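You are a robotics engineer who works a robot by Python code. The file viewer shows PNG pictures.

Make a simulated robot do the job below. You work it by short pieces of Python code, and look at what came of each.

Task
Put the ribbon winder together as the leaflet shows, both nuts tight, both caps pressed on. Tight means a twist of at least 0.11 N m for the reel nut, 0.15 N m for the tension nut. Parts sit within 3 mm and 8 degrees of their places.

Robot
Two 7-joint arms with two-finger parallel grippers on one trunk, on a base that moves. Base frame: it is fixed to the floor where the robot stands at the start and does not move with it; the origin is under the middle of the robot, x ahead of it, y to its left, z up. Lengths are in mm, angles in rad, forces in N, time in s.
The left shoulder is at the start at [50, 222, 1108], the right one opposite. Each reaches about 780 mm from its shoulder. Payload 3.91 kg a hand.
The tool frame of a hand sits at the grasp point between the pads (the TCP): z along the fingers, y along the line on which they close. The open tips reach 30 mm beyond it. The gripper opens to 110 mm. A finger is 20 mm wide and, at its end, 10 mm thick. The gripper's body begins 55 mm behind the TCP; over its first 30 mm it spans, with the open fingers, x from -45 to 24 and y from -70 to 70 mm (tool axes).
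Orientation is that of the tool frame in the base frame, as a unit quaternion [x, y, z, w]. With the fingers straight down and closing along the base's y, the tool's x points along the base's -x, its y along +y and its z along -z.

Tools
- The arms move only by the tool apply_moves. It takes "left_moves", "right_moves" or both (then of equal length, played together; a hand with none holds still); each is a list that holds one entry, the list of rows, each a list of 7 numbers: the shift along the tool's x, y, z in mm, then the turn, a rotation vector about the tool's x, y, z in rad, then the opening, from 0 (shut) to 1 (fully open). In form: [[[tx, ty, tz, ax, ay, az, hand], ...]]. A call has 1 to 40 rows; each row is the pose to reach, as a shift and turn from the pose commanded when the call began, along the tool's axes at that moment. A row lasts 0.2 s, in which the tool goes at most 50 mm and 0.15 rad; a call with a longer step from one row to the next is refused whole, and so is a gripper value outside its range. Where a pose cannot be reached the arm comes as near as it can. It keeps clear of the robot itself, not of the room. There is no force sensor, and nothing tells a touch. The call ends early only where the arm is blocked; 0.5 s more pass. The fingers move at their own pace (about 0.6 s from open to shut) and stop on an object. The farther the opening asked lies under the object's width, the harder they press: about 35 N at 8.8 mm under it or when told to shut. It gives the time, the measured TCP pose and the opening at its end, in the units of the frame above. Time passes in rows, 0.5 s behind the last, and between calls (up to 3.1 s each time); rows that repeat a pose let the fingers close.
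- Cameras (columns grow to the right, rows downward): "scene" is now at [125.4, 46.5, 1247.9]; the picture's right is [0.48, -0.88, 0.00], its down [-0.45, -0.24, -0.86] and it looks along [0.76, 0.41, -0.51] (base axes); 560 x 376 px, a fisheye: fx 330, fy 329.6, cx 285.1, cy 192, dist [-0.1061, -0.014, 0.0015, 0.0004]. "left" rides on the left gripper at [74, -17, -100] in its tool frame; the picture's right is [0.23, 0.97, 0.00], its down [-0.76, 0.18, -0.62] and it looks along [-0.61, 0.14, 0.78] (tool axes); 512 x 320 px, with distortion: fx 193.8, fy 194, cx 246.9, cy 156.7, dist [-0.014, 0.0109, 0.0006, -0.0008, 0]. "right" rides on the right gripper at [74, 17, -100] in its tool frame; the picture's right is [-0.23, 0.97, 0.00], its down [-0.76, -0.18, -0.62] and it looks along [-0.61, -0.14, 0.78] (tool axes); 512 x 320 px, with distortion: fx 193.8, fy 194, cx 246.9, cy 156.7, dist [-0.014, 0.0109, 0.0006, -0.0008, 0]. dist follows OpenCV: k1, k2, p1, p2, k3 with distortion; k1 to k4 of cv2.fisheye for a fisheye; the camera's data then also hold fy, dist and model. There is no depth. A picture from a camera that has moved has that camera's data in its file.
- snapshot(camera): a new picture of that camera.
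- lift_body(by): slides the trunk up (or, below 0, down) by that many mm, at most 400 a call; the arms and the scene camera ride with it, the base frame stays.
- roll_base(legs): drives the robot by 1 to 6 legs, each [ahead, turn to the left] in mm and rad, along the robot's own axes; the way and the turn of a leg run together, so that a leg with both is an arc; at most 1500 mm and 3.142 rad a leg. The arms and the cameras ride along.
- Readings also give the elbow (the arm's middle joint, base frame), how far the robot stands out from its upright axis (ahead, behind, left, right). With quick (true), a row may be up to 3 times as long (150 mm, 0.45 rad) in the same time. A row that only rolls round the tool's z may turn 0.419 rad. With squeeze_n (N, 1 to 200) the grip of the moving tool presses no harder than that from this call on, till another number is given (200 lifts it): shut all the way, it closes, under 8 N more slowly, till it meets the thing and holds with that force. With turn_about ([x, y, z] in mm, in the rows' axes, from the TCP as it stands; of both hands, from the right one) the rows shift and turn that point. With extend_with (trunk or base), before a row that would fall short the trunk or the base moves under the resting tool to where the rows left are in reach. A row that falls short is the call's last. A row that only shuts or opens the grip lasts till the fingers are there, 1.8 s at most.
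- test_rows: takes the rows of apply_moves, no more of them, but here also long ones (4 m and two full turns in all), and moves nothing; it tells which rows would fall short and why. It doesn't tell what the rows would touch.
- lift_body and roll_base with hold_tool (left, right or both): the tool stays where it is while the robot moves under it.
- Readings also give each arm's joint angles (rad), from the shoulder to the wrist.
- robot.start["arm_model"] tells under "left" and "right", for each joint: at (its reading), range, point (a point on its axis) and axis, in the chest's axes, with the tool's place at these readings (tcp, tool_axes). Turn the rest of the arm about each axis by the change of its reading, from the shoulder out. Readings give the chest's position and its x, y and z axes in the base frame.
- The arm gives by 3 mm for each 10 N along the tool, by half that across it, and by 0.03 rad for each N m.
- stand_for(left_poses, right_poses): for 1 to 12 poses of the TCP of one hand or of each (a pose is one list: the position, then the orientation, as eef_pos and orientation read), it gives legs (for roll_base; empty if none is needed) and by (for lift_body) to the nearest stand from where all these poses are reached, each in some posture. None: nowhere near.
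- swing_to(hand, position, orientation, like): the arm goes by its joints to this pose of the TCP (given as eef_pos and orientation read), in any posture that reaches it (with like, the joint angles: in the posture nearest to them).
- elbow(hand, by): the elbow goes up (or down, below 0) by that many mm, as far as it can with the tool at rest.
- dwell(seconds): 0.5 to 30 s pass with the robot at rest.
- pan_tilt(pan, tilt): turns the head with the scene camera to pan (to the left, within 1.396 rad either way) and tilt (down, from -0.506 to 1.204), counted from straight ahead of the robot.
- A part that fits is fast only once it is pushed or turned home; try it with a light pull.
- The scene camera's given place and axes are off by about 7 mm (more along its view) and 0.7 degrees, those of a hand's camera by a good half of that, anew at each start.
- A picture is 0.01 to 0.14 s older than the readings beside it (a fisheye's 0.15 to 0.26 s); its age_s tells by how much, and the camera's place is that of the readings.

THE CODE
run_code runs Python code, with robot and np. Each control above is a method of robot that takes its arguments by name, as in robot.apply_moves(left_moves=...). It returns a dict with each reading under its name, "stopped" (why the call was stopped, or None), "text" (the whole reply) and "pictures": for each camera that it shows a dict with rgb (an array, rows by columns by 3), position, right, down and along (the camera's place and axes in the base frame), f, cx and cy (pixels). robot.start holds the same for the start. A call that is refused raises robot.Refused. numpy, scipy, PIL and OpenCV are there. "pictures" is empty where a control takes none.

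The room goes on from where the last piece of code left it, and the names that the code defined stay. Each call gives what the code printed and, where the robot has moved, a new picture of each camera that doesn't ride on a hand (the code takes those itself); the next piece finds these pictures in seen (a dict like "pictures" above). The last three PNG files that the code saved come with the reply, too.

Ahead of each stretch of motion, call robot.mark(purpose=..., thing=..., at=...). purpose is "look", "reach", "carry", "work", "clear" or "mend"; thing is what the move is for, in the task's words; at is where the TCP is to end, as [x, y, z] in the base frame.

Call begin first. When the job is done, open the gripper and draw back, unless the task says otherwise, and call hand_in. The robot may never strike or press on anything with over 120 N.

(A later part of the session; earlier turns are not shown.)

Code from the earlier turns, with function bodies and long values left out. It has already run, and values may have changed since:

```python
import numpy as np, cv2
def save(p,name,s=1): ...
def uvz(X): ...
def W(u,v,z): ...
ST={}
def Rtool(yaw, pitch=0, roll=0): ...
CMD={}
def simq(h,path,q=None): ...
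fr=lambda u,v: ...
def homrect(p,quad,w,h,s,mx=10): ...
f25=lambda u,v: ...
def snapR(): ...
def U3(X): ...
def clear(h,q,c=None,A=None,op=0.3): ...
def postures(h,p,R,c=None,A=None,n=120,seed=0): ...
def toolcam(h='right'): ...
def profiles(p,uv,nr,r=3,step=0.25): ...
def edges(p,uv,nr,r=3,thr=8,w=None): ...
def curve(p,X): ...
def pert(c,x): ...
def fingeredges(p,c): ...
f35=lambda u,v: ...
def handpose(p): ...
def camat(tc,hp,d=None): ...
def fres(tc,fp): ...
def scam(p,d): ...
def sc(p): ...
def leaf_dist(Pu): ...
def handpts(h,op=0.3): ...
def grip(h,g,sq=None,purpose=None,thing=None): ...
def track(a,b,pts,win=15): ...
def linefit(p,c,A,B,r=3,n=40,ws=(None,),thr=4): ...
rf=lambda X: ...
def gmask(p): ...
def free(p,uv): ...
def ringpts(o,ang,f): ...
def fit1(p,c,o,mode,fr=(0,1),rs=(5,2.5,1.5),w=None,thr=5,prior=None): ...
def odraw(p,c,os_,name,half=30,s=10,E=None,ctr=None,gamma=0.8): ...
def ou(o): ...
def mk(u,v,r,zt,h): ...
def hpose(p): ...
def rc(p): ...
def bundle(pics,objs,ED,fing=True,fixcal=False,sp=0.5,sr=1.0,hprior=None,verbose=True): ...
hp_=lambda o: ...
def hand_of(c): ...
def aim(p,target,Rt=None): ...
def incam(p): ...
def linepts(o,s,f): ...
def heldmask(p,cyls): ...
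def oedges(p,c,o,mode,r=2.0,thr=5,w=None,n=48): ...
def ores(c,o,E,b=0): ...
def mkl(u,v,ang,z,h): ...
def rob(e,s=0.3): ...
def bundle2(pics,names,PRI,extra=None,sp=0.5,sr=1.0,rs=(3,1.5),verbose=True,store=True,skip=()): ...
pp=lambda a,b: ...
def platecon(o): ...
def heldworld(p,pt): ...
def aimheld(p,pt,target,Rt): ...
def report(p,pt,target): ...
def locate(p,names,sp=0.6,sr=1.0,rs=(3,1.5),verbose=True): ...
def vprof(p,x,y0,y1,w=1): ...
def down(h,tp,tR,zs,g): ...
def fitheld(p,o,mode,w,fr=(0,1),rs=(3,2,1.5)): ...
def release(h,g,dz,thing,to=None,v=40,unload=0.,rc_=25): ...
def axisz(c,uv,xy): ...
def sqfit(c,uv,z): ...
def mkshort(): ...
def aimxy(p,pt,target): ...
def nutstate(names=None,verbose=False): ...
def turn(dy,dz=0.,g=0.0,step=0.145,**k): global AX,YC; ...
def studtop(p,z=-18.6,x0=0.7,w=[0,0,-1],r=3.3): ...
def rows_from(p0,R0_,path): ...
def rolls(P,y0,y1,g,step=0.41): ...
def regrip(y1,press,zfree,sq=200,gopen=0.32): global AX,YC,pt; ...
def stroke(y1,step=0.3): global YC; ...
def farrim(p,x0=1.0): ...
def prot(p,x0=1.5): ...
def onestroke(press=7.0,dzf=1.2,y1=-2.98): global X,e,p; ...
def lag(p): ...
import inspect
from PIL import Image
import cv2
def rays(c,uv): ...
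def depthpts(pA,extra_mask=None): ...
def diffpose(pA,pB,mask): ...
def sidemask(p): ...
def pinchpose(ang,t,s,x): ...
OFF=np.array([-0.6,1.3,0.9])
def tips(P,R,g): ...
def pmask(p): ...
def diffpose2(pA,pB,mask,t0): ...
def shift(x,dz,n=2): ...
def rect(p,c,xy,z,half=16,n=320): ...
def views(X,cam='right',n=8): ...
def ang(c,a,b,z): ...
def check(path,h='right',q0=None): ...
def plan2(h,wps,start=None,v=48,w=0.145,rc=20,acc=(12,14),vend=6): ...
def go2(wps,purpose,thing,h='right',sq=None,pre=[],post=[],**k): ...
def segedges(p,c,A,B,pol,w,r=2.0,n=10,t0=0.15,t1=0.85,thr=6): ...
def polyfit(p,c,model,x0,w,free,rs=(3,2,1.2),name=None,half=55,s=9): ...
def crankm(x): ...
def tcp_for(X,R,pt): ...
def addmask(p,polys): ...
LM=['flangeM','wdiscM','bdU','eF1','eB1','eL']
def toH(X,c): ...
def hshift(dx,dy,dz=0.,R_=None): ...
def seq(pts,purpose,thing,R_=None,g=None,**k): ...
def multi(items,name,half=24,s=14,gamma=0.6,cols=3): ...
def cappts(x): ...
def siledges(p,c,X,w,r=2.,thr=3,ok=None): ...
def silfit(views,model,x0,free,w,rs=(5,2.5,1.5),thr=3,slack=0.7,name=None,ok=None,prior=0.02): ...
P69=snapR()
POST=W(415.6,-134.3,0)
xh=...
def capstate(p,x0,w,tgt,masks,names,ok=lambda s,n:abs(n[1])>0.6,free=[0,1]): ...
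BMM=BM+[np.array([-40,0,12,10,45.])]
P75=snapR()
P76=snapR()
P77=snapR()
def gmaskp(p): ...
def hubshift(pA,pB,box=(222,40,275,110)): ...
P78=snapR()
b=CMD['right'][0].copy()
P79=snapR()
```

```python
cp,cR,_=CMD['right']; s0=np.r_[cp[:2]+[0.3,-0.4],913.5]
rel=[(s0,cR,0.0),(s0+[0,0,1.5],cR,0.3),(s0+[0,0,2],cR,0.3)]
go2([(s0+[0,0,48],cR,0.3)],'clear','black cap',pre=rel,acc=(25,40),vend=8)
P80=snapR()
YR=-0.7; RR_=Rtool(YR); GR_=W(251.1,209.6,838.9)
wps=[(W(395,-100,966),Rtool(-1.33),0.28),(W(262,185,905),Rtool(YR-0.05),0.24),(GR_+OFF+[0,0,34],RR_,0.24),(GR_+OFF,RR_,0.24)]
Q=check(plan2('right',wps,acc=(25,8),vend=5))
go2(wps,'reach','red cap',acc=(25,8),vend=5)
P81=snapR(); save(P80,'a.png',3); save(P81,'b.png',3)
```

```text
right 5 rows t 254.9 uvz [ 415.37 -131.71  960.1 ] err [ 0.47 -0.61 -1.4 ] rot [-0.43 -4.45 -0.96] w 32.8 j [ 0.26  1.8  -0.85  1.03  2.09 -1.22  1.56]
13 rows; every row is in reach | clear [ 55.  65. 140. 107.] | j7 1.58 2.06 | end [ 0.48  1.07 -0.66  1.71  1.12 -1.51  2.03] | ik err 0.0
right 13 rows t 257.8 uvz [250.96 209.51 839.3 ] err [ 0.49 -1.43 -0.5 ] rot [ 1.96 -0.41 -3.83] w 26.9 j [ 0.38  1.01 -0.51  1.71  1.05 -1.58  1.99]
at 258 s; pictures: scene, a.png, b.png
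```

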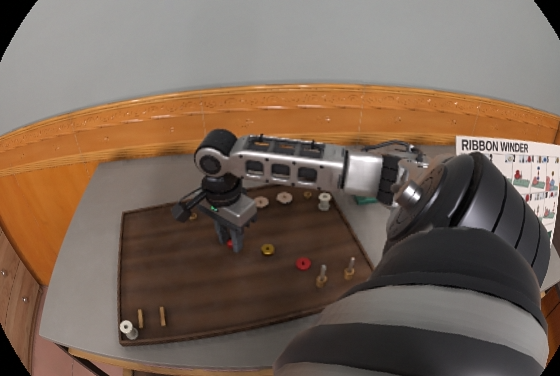

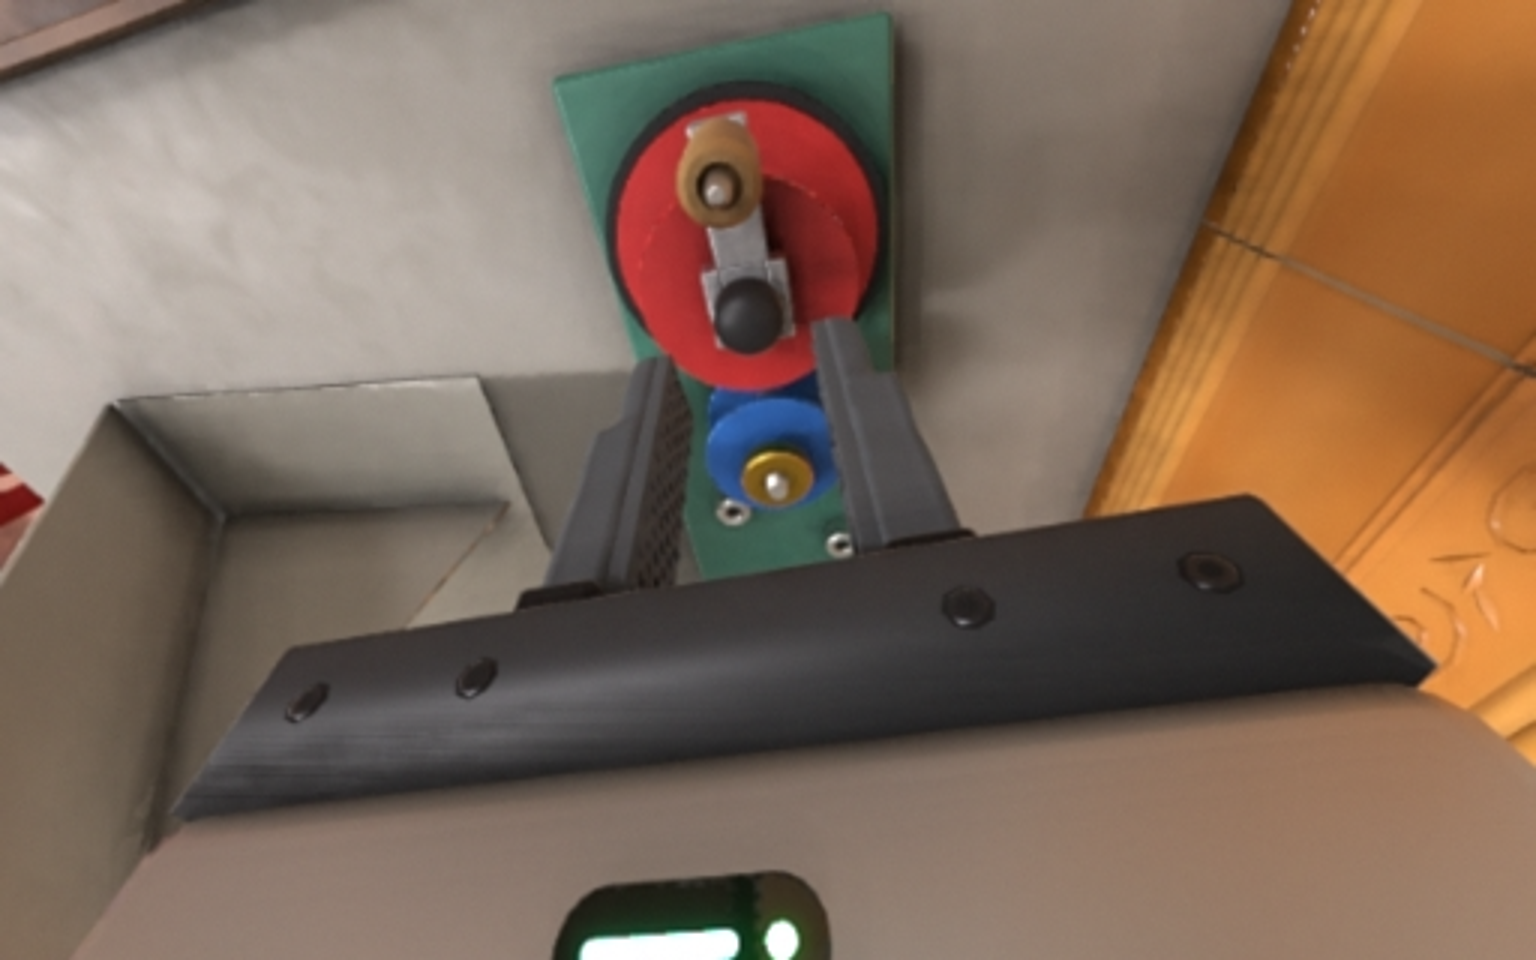

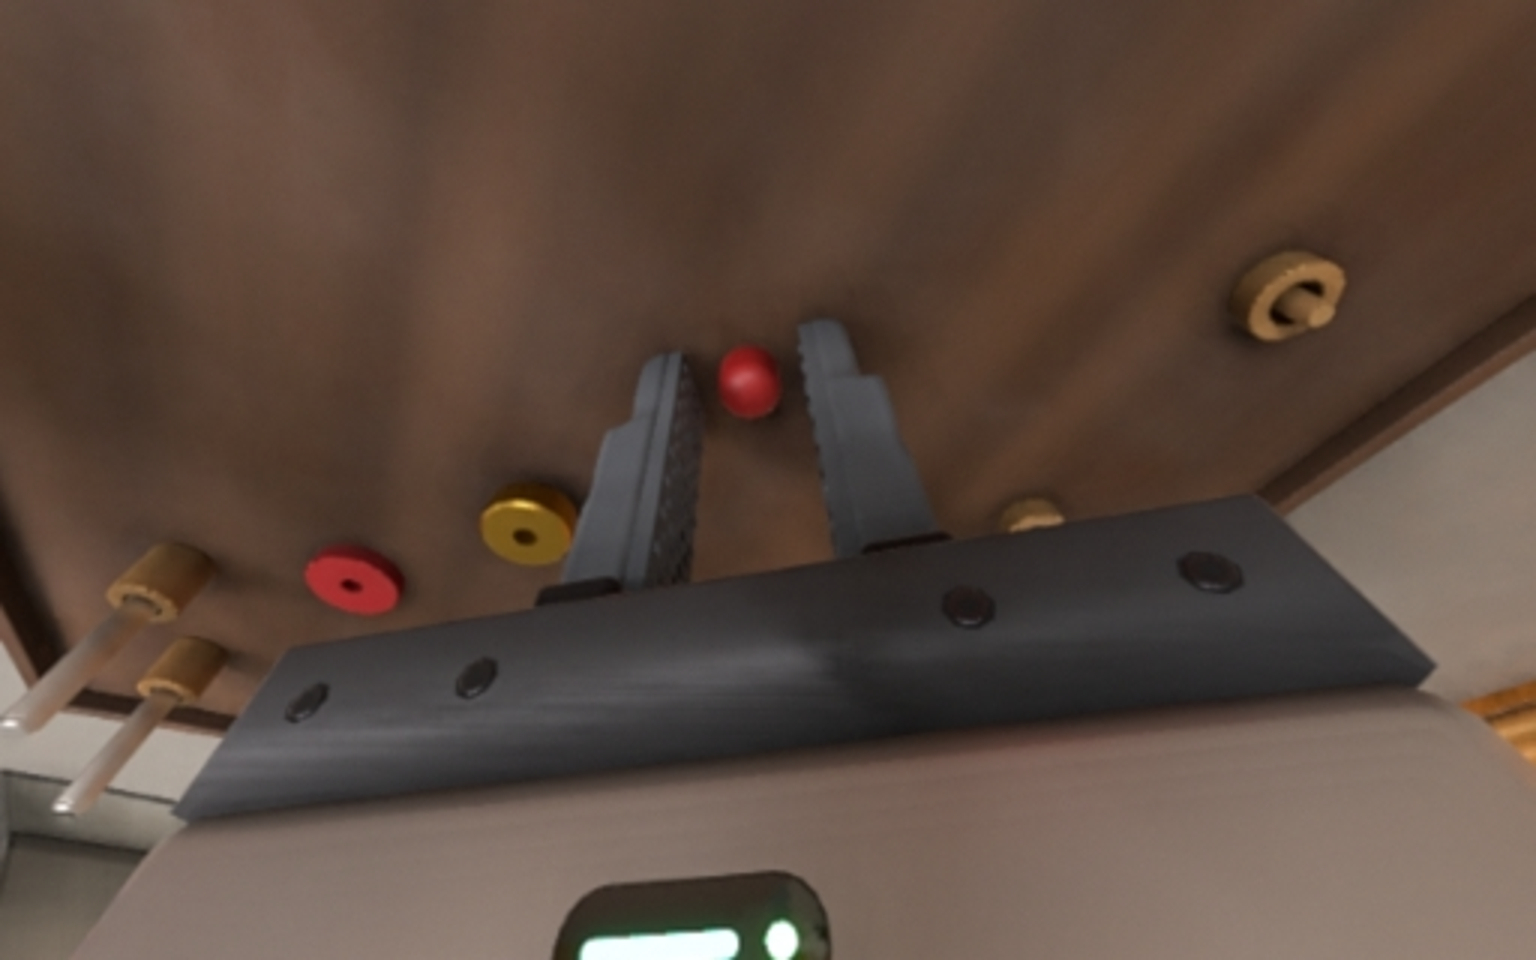

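```python
RW=[-0.5,1,0]; RW2=[-1,0.5,0.5]
xr0,n_,e_,_=silfit([(P81,incam(P81))],cappts,[1,0,7.3,-31.4,8,3.6],[0,1,2,4],RW2,slack=0,rs=(3,1.5),name='a.png'); print(xr0,n_,e_)
grip('right',0.0,200,'reach','red cap')
P82=snapR()
xr1,n_,e_,_=silfit([(P82,incam(P82))],cappts,xr0,[0,1],RW2,slack=0,rs=(3,1.5),name='b.png',ok=lambda s,n:n[0]<0.6); print(xr1,n_,e_)
LM2=LM+['s1']
heldmask(P80,[np.array([-40,0,11,-45,35.])]); heldmask(P69,[np.array([0,0,11,-48,35.])])
cc={n:locate(globals()[n],LM2) for n in ['P69','P72','P77','P79','P80']}
outs=[]
for n in cc:
    odraw(globals()[n],cc[n],[mk(411.3,-91.8,1.6,920.2,0),mk(411.3,-91.8,3,917.5,6)],'/tmp/t.png',half=13,s=20,gamma=0.7); outs.append(np.array(Image.open('/tmp/t.png').convert('RGB')))
outs.append(outs[0]*0); Image.fromarray(np.vstack([np.hstack(outs[:3]),np.hstack(outs[3:])])).save('c.png')
```

```text
[  0.64   0.01   6.95 -31.4    8.82   3.6 ] [39] 0.13
right 1 rows t 258.4 uvz [250.96 209.51 839.3 ] err [ 0.49 -1.43 -0.5 ] rot [ 1.96 -0.41 -3.83] w 13.2 j [ 0.38  1.01 -0.51  1.71  1.05 -1.58  1.99]
[  0.82  -0.15   6.95 -31.4    8.82   3.6 ] [29] 0.16
located [-0.52  0.51 -0.4   0.52  0.27 -0.12] [('wdiscM', 31, -0.51), ('bdU', 19, -0.07), ('eF1', 60, -0.06), ('eB1', 27, 0.0), ('eL', 60, 0.46)]
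located [ 1.05  0.99 -0.43  0.47 -0.27 -0.07] [('wdiscM', 38, 0.05), ('eF1', 57, -0.13), ('eB1', 51, -0.25), ('eL', 57, 0.04)]
located [ 0.36  0.5  -0.23  0.31 -0.03  0.46] [('wdiscM', 36, 0.04), ('eF1', 52, -0.15), ('eB1', 45, -0.1), ('eL', 60, 0.11)]
located [ 0.91  0.38 -0.41  0.17 -0.25 -0.43] [('wdiscM', 38, 0.09), ('eF1', 51, -0.11), ('eB1', 47, -0.13), ('eL', 60, -0.0)]
located [-0.41  0.18 -0.24  0.3   0.09 -0.3 ] [('flangeM', 14, 0.33), ('wdiscM', 34, -0.0), ('bdU', 36, 0.27), ('eF1', 60, -0.12), ('eB1', 49, 0.04), ('eL', 60, -0.0), ('s1', 28, 0.05)]
at 258 s; pictures: scene, b.png, t.png, c.png
```

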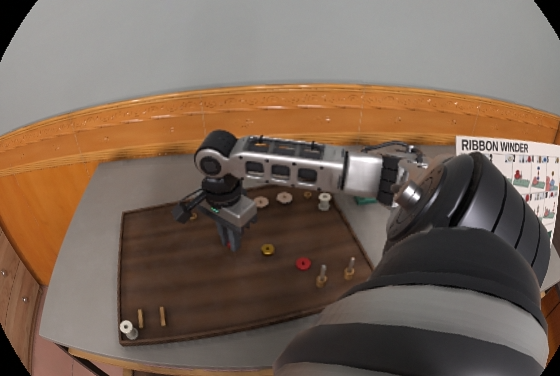

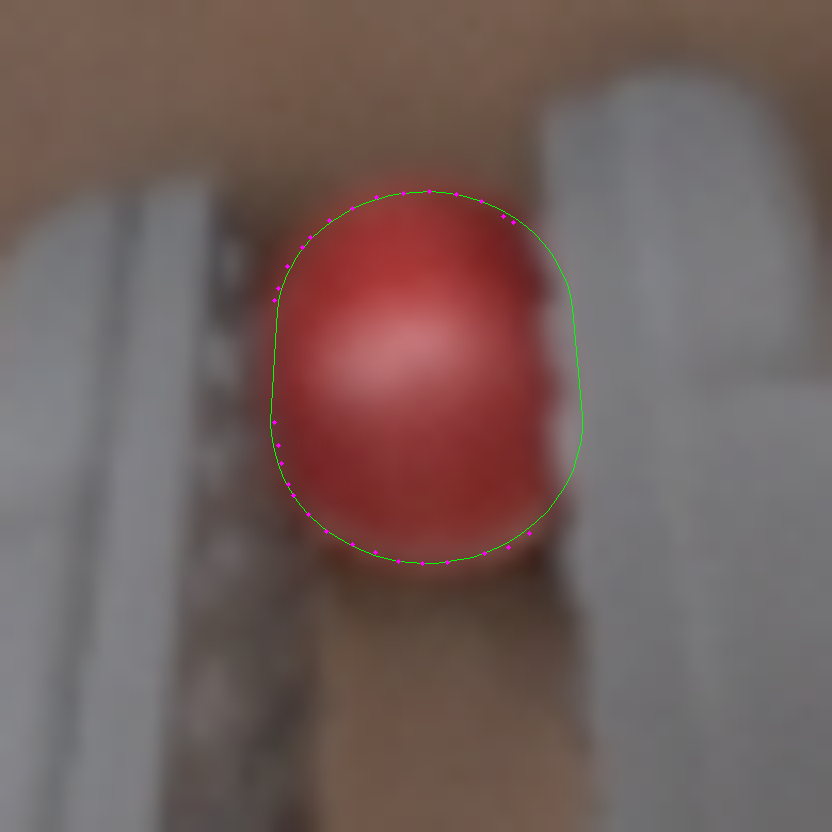

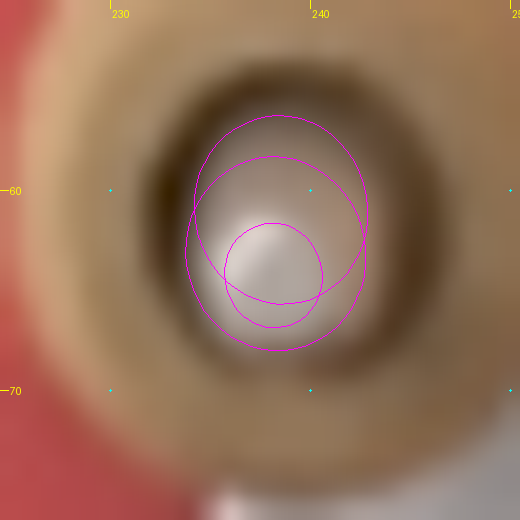

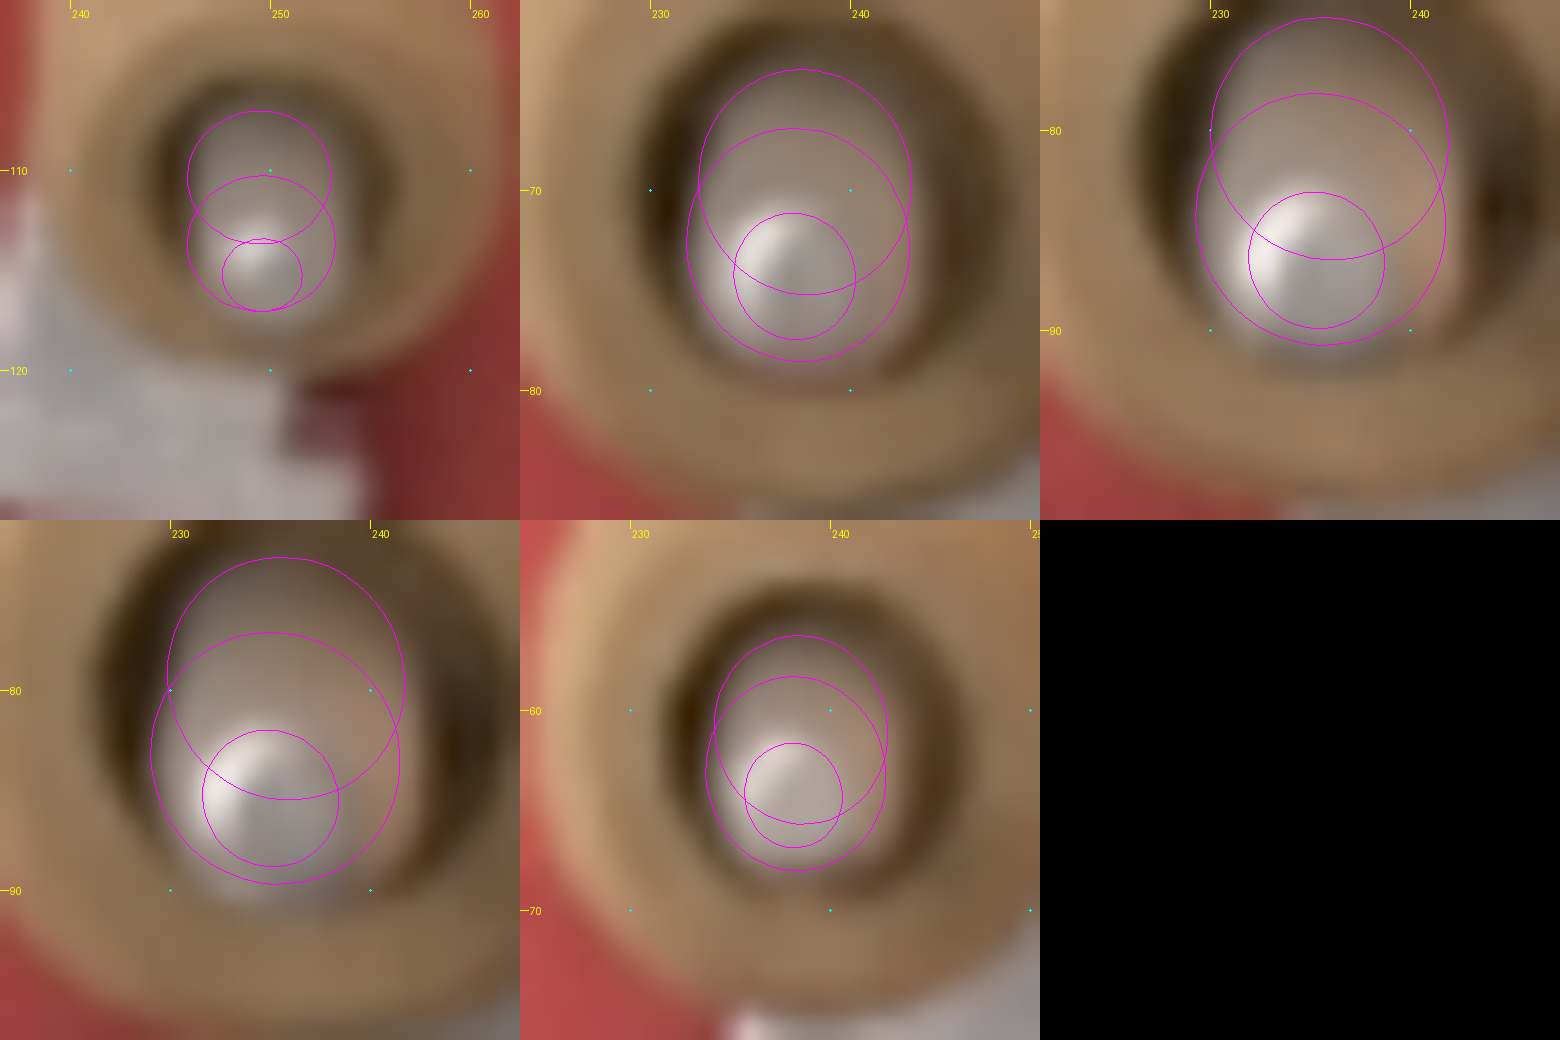

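```python
PIN=W(411.45,-92.1,0); ptr=np.array([0.7,-0.1,-31.4]); RRP=Rtool(-1.3)
OFFP=np.array([-0.65,1.1,0.95])
Pr=tcp_for(PIN+[0,0,926],RRP,ptr)+OFFP
cp=CMD['right'][0]
wps=[(cp+[0,0,40],RR_,0),(W(385,-45,968),Rtool(-1.25),0),(Pr+[0,0,10],RRP,0),(Pr,RRP,0)]
Q=check(plan2('right',wps,acc=(14,8),vend=5,rc=20))
go2(wps,'carry','red cap',acc=(14,8),vend=5,rc=20)
P83=snapR(); save(P83,'b.png',3); RMM=[np.array([0.7,0,8,-19,13.]),np.array([0.7,0,11.5,-40,38.])]
hp=capstate(P83,xr1,[-1,1,0],PIN+[0,0,920.2],RMM,LM,ok=lambda s,n:n[0]<0.6)
```

```text
13 rows; every row is in reach | clear [ 50.  60. 157. 124.] | j7 1.59 2.03 | end [ 0.26  1.79 -0.75  1.14  1.99 -1.24  1.59] | ik err 0.0
right 13 rows t 261.5 uvz [410.71 -91.17 958.7 ] err [-0.04 -1.07  0.35] rot [-3.5   1.93  0.25] w 13.1 j [ 0.16  1.8  -0.72  1.13  2.03 -1.2   1.58]
located [ 0.04  0.81 -0.27  0.61  0.09  0.02] [('wdiscM', 35, -0.41), ('eF1', 60, -0.17), ('eB1', 54, -0.23), ('eL', 60, 0.52)]
cap [  0.6    0.27   6.95 -31.4    8.82   3.6 ] [27] 0.29
hand [411.6  -90.85 957.58] cmd-act [-0.72  0.5   0.77] target in hand [  1.12  -0.35 -37.39] rot [-2.88  2.23  1.34] cap bottom z 926.18
at 261 s; pictures: scene, b.png, a.png
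```

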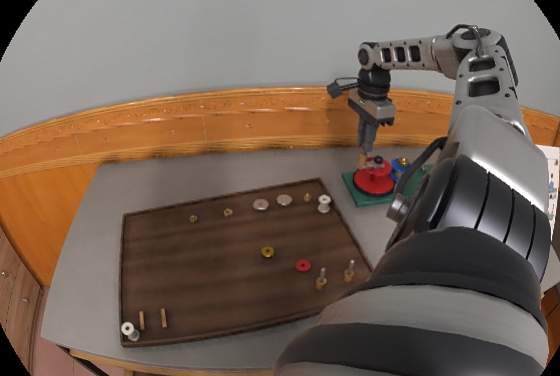

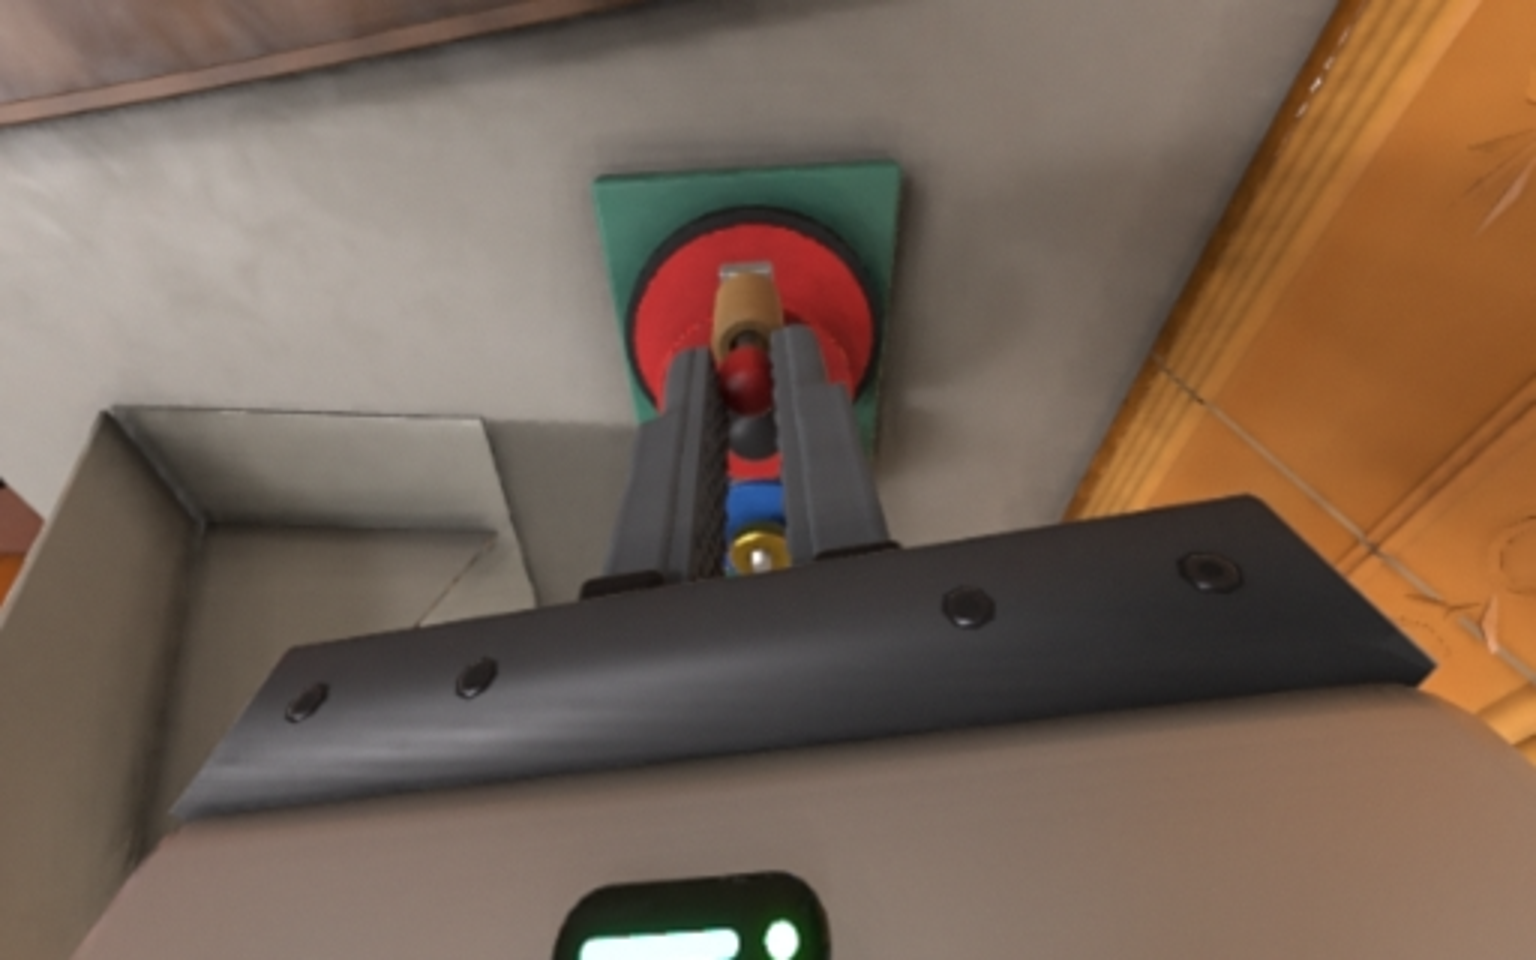

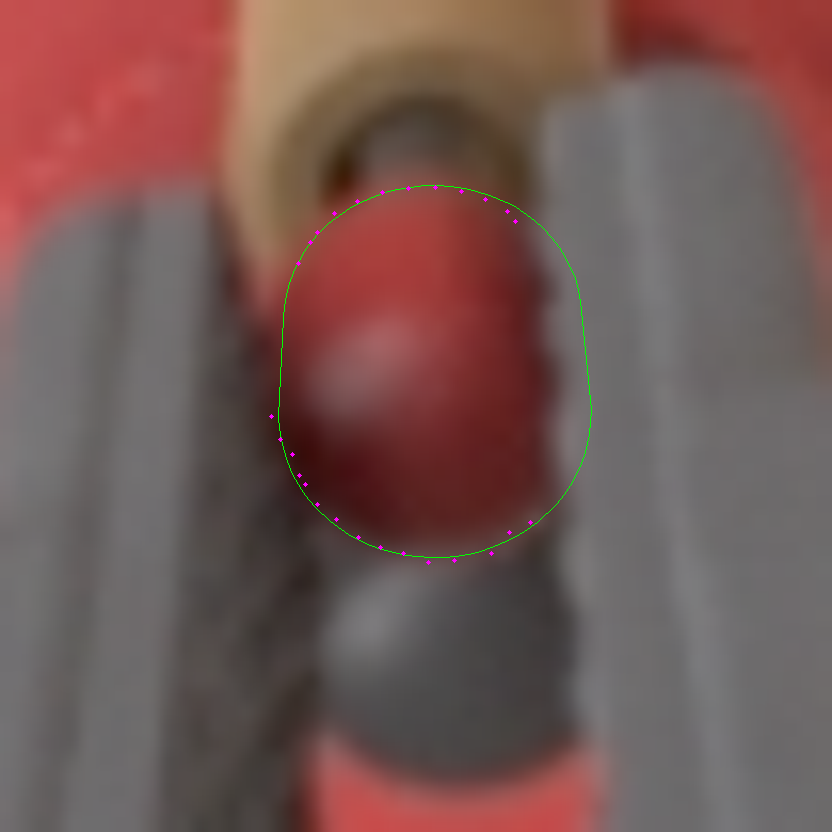

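```python
LM3=['wdiscM','eF1','eB1','flangeM']
c=locate(P83,LM3); print(toH(PIN+[0,0,920.2],c))
# handle's place from the views from above, then its near outline now
def cylpts(x):
    cx,cy,r,zb,h=x; a=np.linspace(0,2*np.pi,72,endpoint=False)
    return np.vstack([np.c_[cx+r*np.cos(a),cy+r*np.sin(a),np.full(72,z)] for z in (zb,zb+h)])
xhd,n_,e_,of=silfit([(globals()[n],cc[n]) for n in ['P72','P77','P79','P80']],cylpts,[PIN[0],PIN[1],10,882.5,27.5],[0,1,2],[0.3,-1,0.6],rs=(3,1.5),slack=0.3,name='a.png'); print(uvz(np.r_[xhd[:2],0]),xhd,n_,e_)
ci=incam(P83); hz=hand_of(c)[0][2]
x2,n_,e_,_=silfit([(P83,ci)],cylpts,[1,0,xhd[2],882.5-hz,27.5],[0,1],[0.3,-1,0.6],rs=(3,1.5),slack=0,name='b.png',ok=lambda s,n:s[1]<112 and s[0]<259.5); print(x2,n_,e_, 'pin - handle in hand',toH(PIN+[0,0,900],c)-toH(np.r_[xhd[:2],900],c))
```

```text
located [ 0.33  0.13 -0.44  0.18 -0.03  0.15] [('wdiscM', 35, -0.05), ('eF1', 60, -0.12), ('eB1', 54, -0.25)]
[  0.37  -0.22 -37.21]
[411.65 -91.94   0.  ] [876.72 338.03  10.18 882.5   27.5 ] [28, 28, 27, 28] 0.51
[  0.63   0.36  10.18 -74.91  27.5 ] [8] 0.4 pin - handle in hand [ 0.1  -0.23 -0.  ]
at 261 s; pictures: a.png, b.png
```

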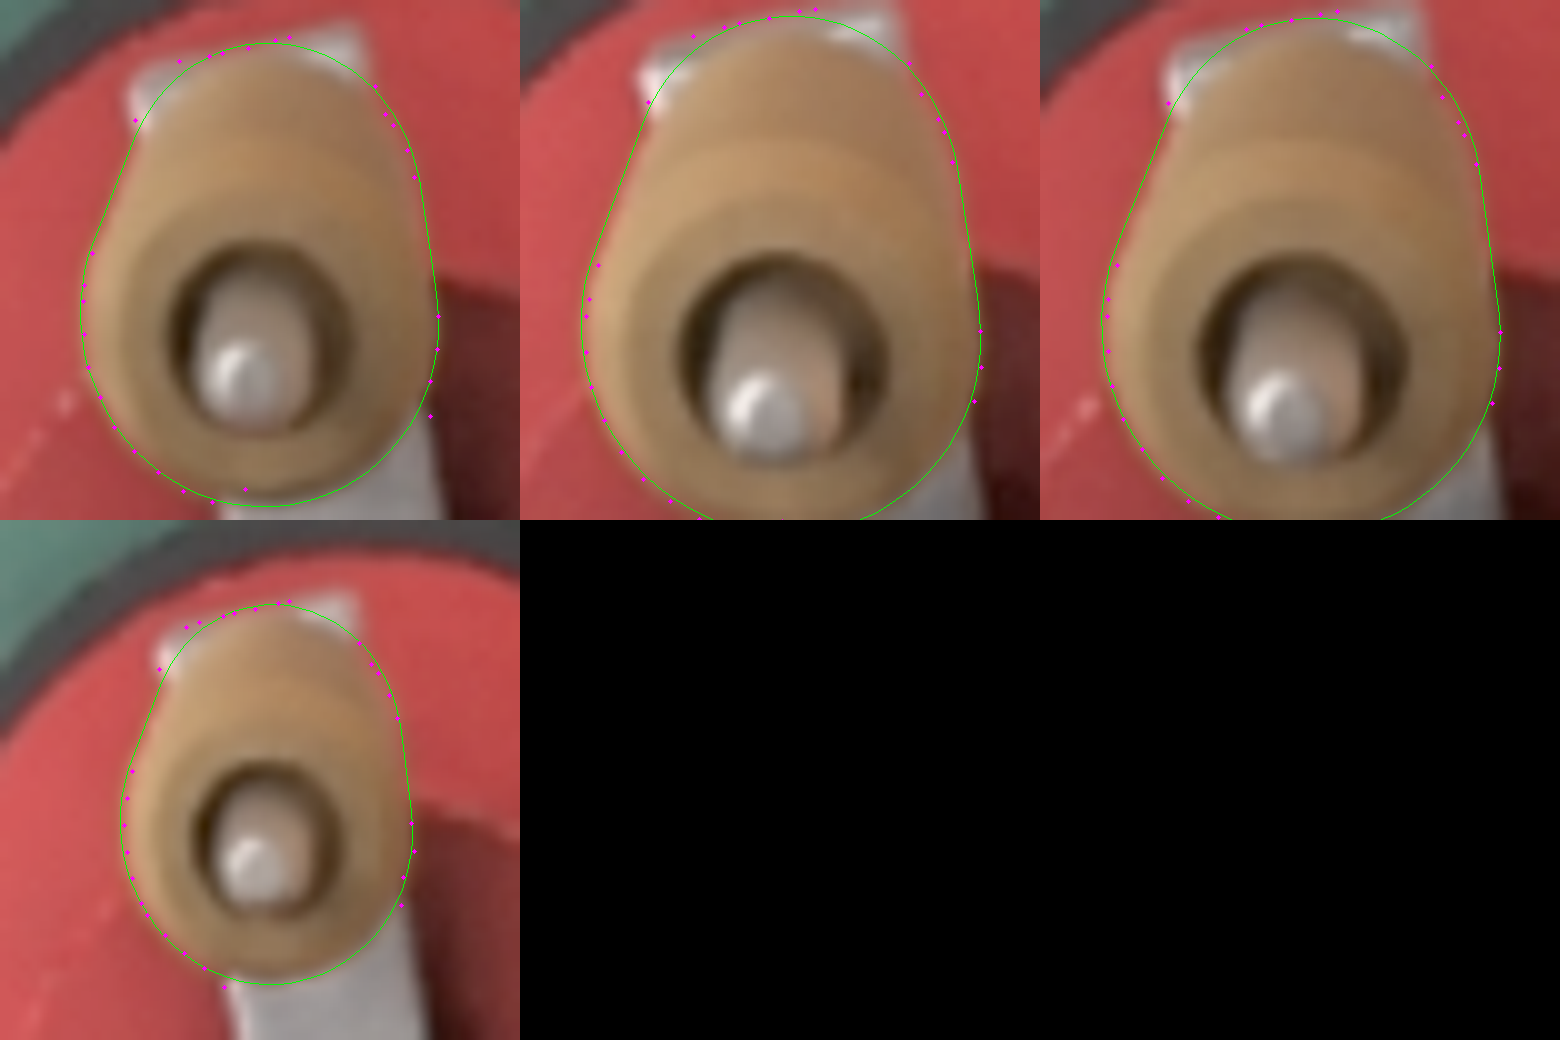

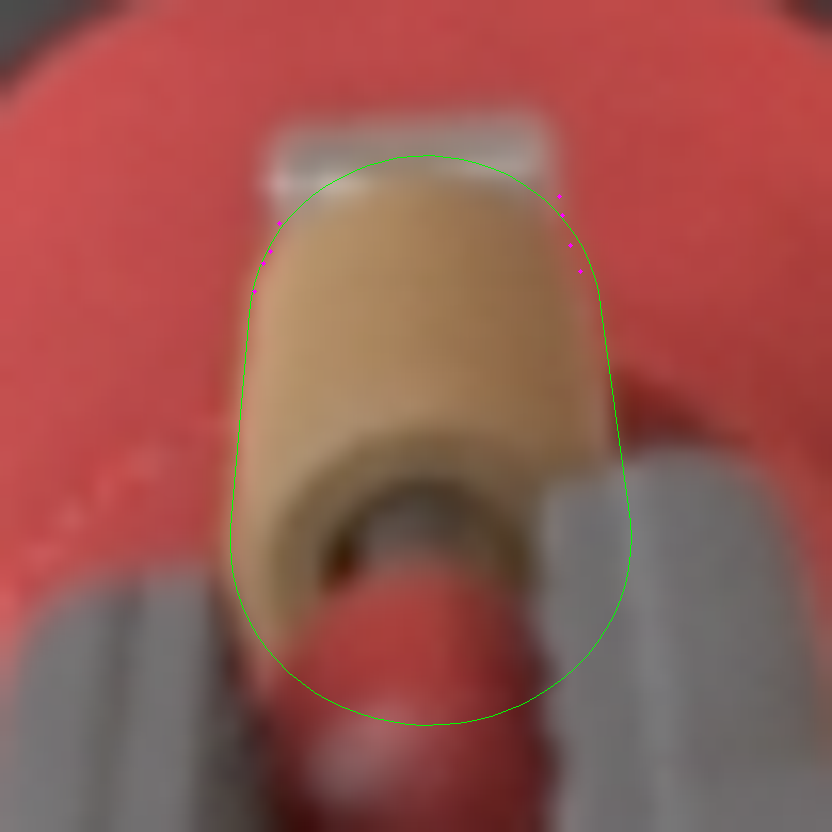

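```python
b=CMD['right'][0]+hshift(0,-0.25)
seq([b-[0,0,3],b-[0,0,7],b-[0,0,10]],'carry','red cap')
P84=snapR(); RMM=[np.array([0.7,0,8,-19,13.]),np.array([0.7,0,11.5,-28,38.])]
hp=capstate(P84,xr1,[-1,1,0],PIN+[0,0,920.2],RMM,LM3,ok=lambda s,n:n[0]<0.6)
```

```text
right 3 rows t 262.5 uvz [411.71 -90.63 948.8 ] err [ 0.97 -0.13  0.45] rot [-3.5   1.93  0.25] w 13.1 j [ 0.16  1.78 -0.72  1.13  2.02 -1.18  1.58]
located [ 0.04 -0.44 -0.2  -0.    0.08  0.19] [('wdiscM', 35, -0.07), ('eF1', 60, -0.12), ('eB1', 47, -0.19)]
cap [  0.55   0.2    6.95 -31.4    8.82   3.6 ] [29] 0.32
hand [411.7  -91.12 947.68] cmd-act [-1.11  0.6   0.67] target in hand [  0.81  -0.41 -27.49] rot [-3.9   1.52  1.16] cap bottom z 916.28
at 263 s; pictures: scene, a.png
```

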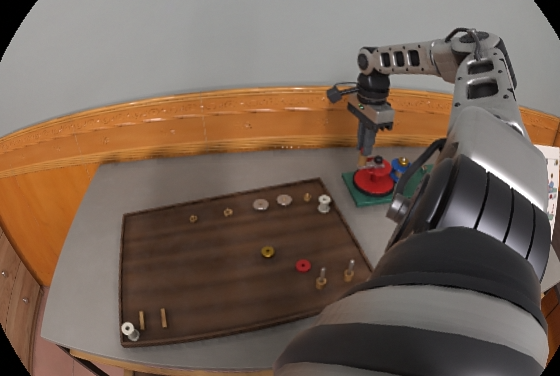

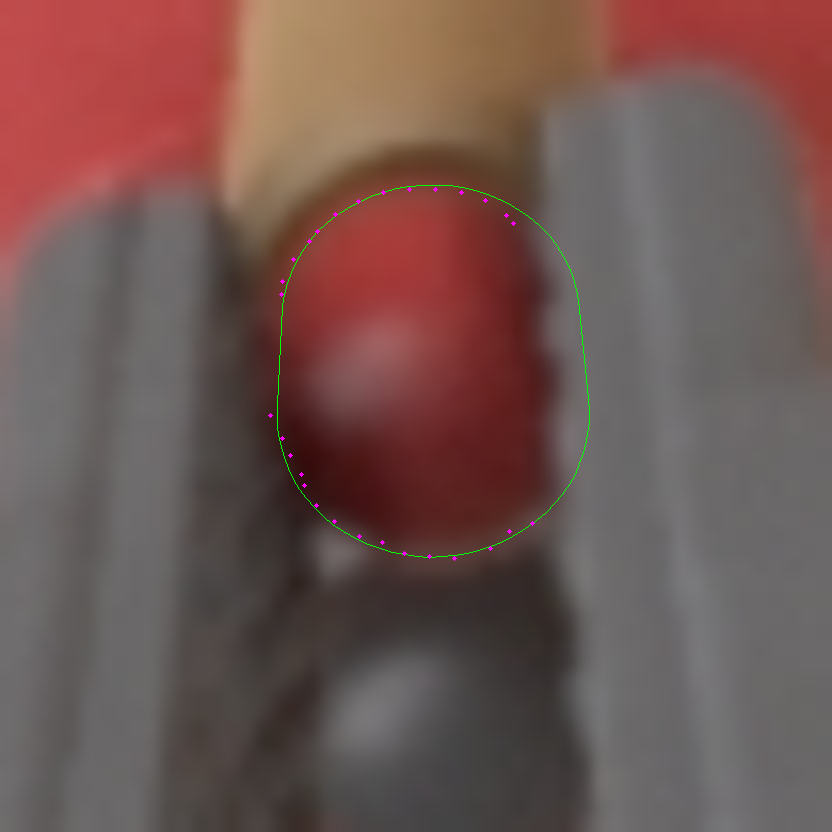

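```python
b=CMD['right'][0].copy()
seq([b-[0,0,3.5],b-[0,0,7.5],b-[0,0,11.5]],'work','red cap')
P85=snapR(); RMM=[np.array([0.7,0,8,-19,13.]),np.array([0.7,0,11.5,-28,38.])]
hp=capstate(P85,xr1,[-1,1,0],PIN+[0,0,920.2],RMM,LM3,ok=lambda s,n:n[0]<0.6); save(P85,'b.png',3)
```

```text
right 3 rows t 263.5 uvz [412.45 -91.27 944.1 ] err [ 1.87 -0.53  7.25] rot [ 1.39 -9.9  -1.51] w 13.1 j [ 0.16  1.77 -0.72  1.12  2.01 -1.17  1.58]
located [ 0.15 -0.19 -0.1   0.09  0.04  0.21] [('wdiscM', 35, -0.06), ('eF1', 60, -0.03), ('eB1', 44, -0.14)]
cap [  0.66   0.03   6.95 -31.4    8.82   3.6 ] [29] 0.27
hand [412.07 -90.66 944.46] cmd-act [-1.33  0.05 -7.61] target in hand [  1.12  -1.13 -24.26] rot [-0.2  -7.45 -0.  ] cap bottom z 913.06
at 264 s; pictures: scene, a.png, b.png
```

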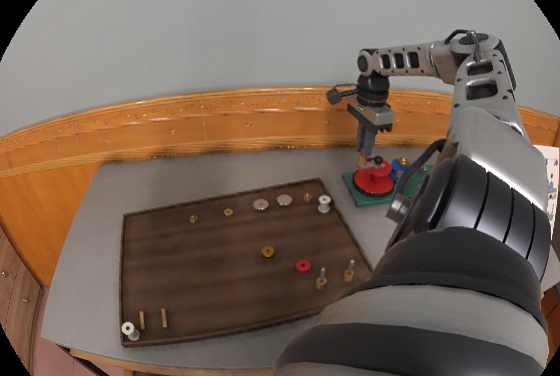

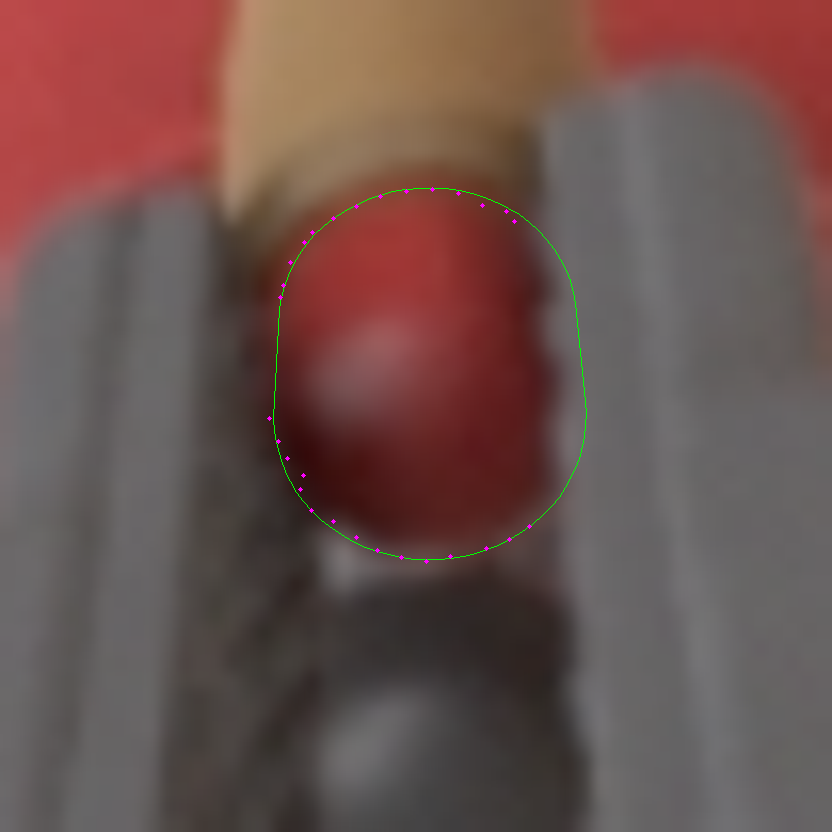

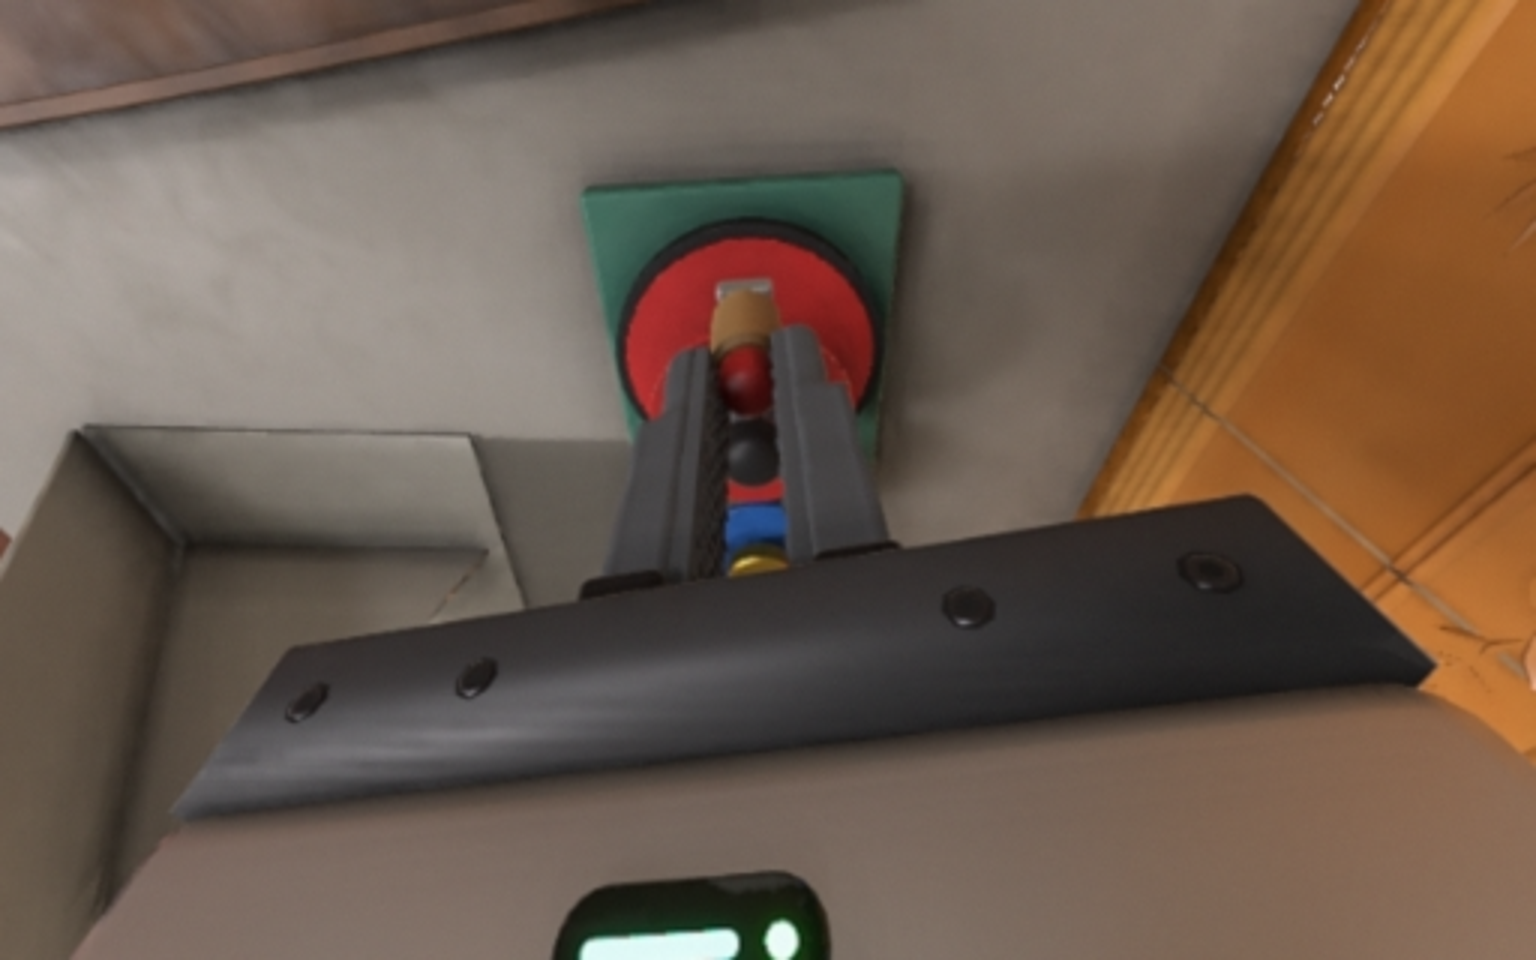

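```python
b=CMD['right'][0].copy()
seq([np.r_[b[:2],944],np.r_[b[:2],948.8]],'work','red cap')
P86=snapR()
hp=capstate(P86,xr1,[-1,1,0],PIN+[0,0,920.2],RMM,LM3,ok=lambda s,n:n[0]<0.6)
print('crank end shift px',hubshift(P85,P86,(234,88,262,104)),'handle',hubshift(P85,P86,(238,102,257,116)),'cap',hubshift(P85,P86,(240,116,256,138)),'tyre',hubshift(P85,P86,(225,66,275,84)))
print('for comparison, 84->85',hubshift(P84,P85,(234,88,262,104)))
```

```text
right 2 rows t 264.4 uvz [410.45 -90.99 948.3 ] err [-0.13 -0.83 -0.5 ] rot [-0.97 -1.75 -1.51] w 13.1 j [ 0.16  1.78 -0.72  1.13  2.02 -1.18  1.58]
located [ 1.18  0.24 -0.56  0.25 -0.25  0.3 ] [('wdiscM', 35, -0.13), ('eF1', 60, -0.14), ('eB1', 46, -0.29)]
cap [  0.65   0.16   6.95 -31.4    8.82   3.6 ] [29] 0.34
hand [412.15 -90.78 947.59] cmd-act [-1.44  0.15  1.21] target in hand [  1.05  -1.02 -27.39] rot [-1.14 -0.45  0.73] cap bottom z 916.19
crank end shift px (array([ 0.46, -0.33]), 0.973) handle (array([ 0.14, -0.07]), 0.994) cap (array([0.04, 0.12]), 0.996) tyre (array([ 0.25, -0.84]), 0.991)
for comparison, 84->85 (array([-0.69,  1.32]), 0.969)
at 264 s; pictures: scene, a.png
```

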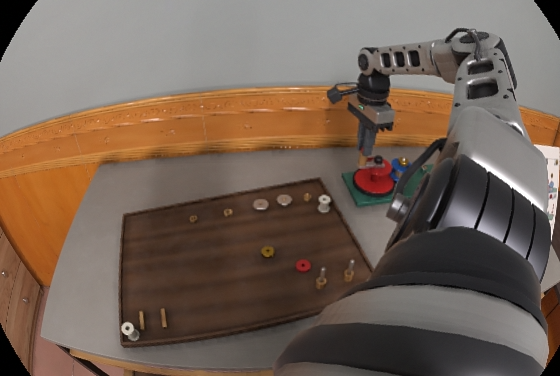

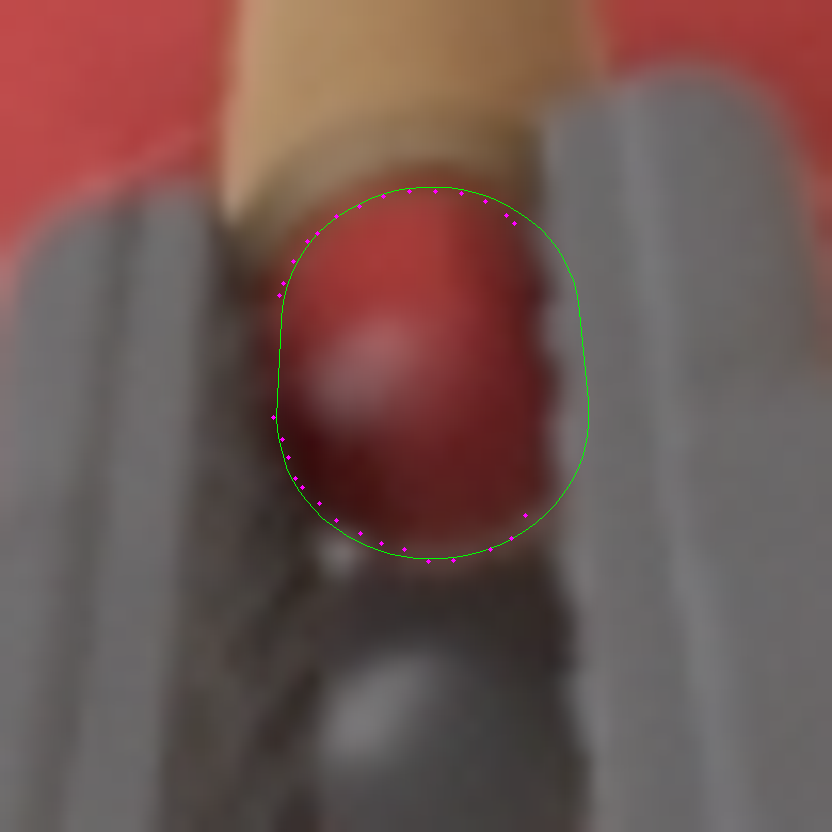

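```python
cp,cR,_=CMD['right']; s0=np.r_[cp[:2],943.2]
rel=[(s0,cR,0.0),(s0+[0,0,1.5],cR,0.26),(s0+[0,0,2],cR,0.26)]
go2([(s0+[0,0,30],cR,0.26)],'clear','red cap',pre=rel,acc=(25,40),vend=8)
P87=snapR(); save(P87,'a.png',3)
import types
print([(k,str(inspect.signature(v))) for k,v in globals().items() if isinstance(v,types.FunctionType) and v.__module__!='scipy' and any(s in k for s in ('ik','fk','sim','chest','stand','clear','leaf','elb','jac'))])
print(ST['robot x, y, heading'],ST['chest position'],ST['chest axes'],ST['trunk travel left (down, up)'],ST['stands out'],ST['left_eef_pos'],ST['left_elbow'])
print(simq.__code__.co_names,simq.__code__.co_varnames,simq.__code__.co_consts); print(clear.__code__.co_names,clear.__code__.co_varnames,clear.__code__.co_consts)
```

```text
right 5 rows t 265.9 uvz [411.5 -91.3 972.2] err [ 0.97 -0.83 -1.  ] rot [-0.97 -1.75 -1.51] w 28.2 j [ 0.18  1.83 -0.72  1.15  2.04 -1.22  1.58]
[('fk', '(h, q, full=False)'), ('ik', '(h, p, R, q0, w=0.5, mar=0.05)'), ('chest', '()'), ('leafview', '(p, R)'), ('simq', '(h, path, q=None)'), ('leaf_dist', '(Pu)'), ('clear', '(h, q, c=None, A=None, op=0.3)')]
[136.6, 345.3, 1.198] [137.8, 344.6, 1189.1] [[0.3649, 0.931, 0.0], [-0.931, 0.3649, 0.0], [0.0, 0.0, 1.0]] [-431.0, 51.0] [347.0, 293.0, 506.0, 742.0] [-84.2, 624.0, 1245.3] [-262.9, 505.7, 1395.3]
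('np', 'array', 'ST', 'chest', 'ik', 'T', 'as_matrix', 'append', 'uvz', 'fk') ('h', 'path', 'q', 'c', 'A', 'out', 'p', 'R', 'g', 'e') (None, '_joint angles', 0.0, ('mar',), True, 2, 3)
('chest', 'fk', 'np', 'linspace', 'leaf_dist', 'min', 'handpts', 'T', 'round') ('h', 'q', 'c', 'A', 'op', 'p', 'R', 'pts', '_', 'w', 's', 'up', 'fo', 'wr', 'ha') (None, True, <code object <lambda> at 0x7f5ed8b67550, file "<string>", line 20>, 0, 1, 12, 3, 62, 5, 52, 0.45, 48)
at 266 s; pictures: scene, a.png
```

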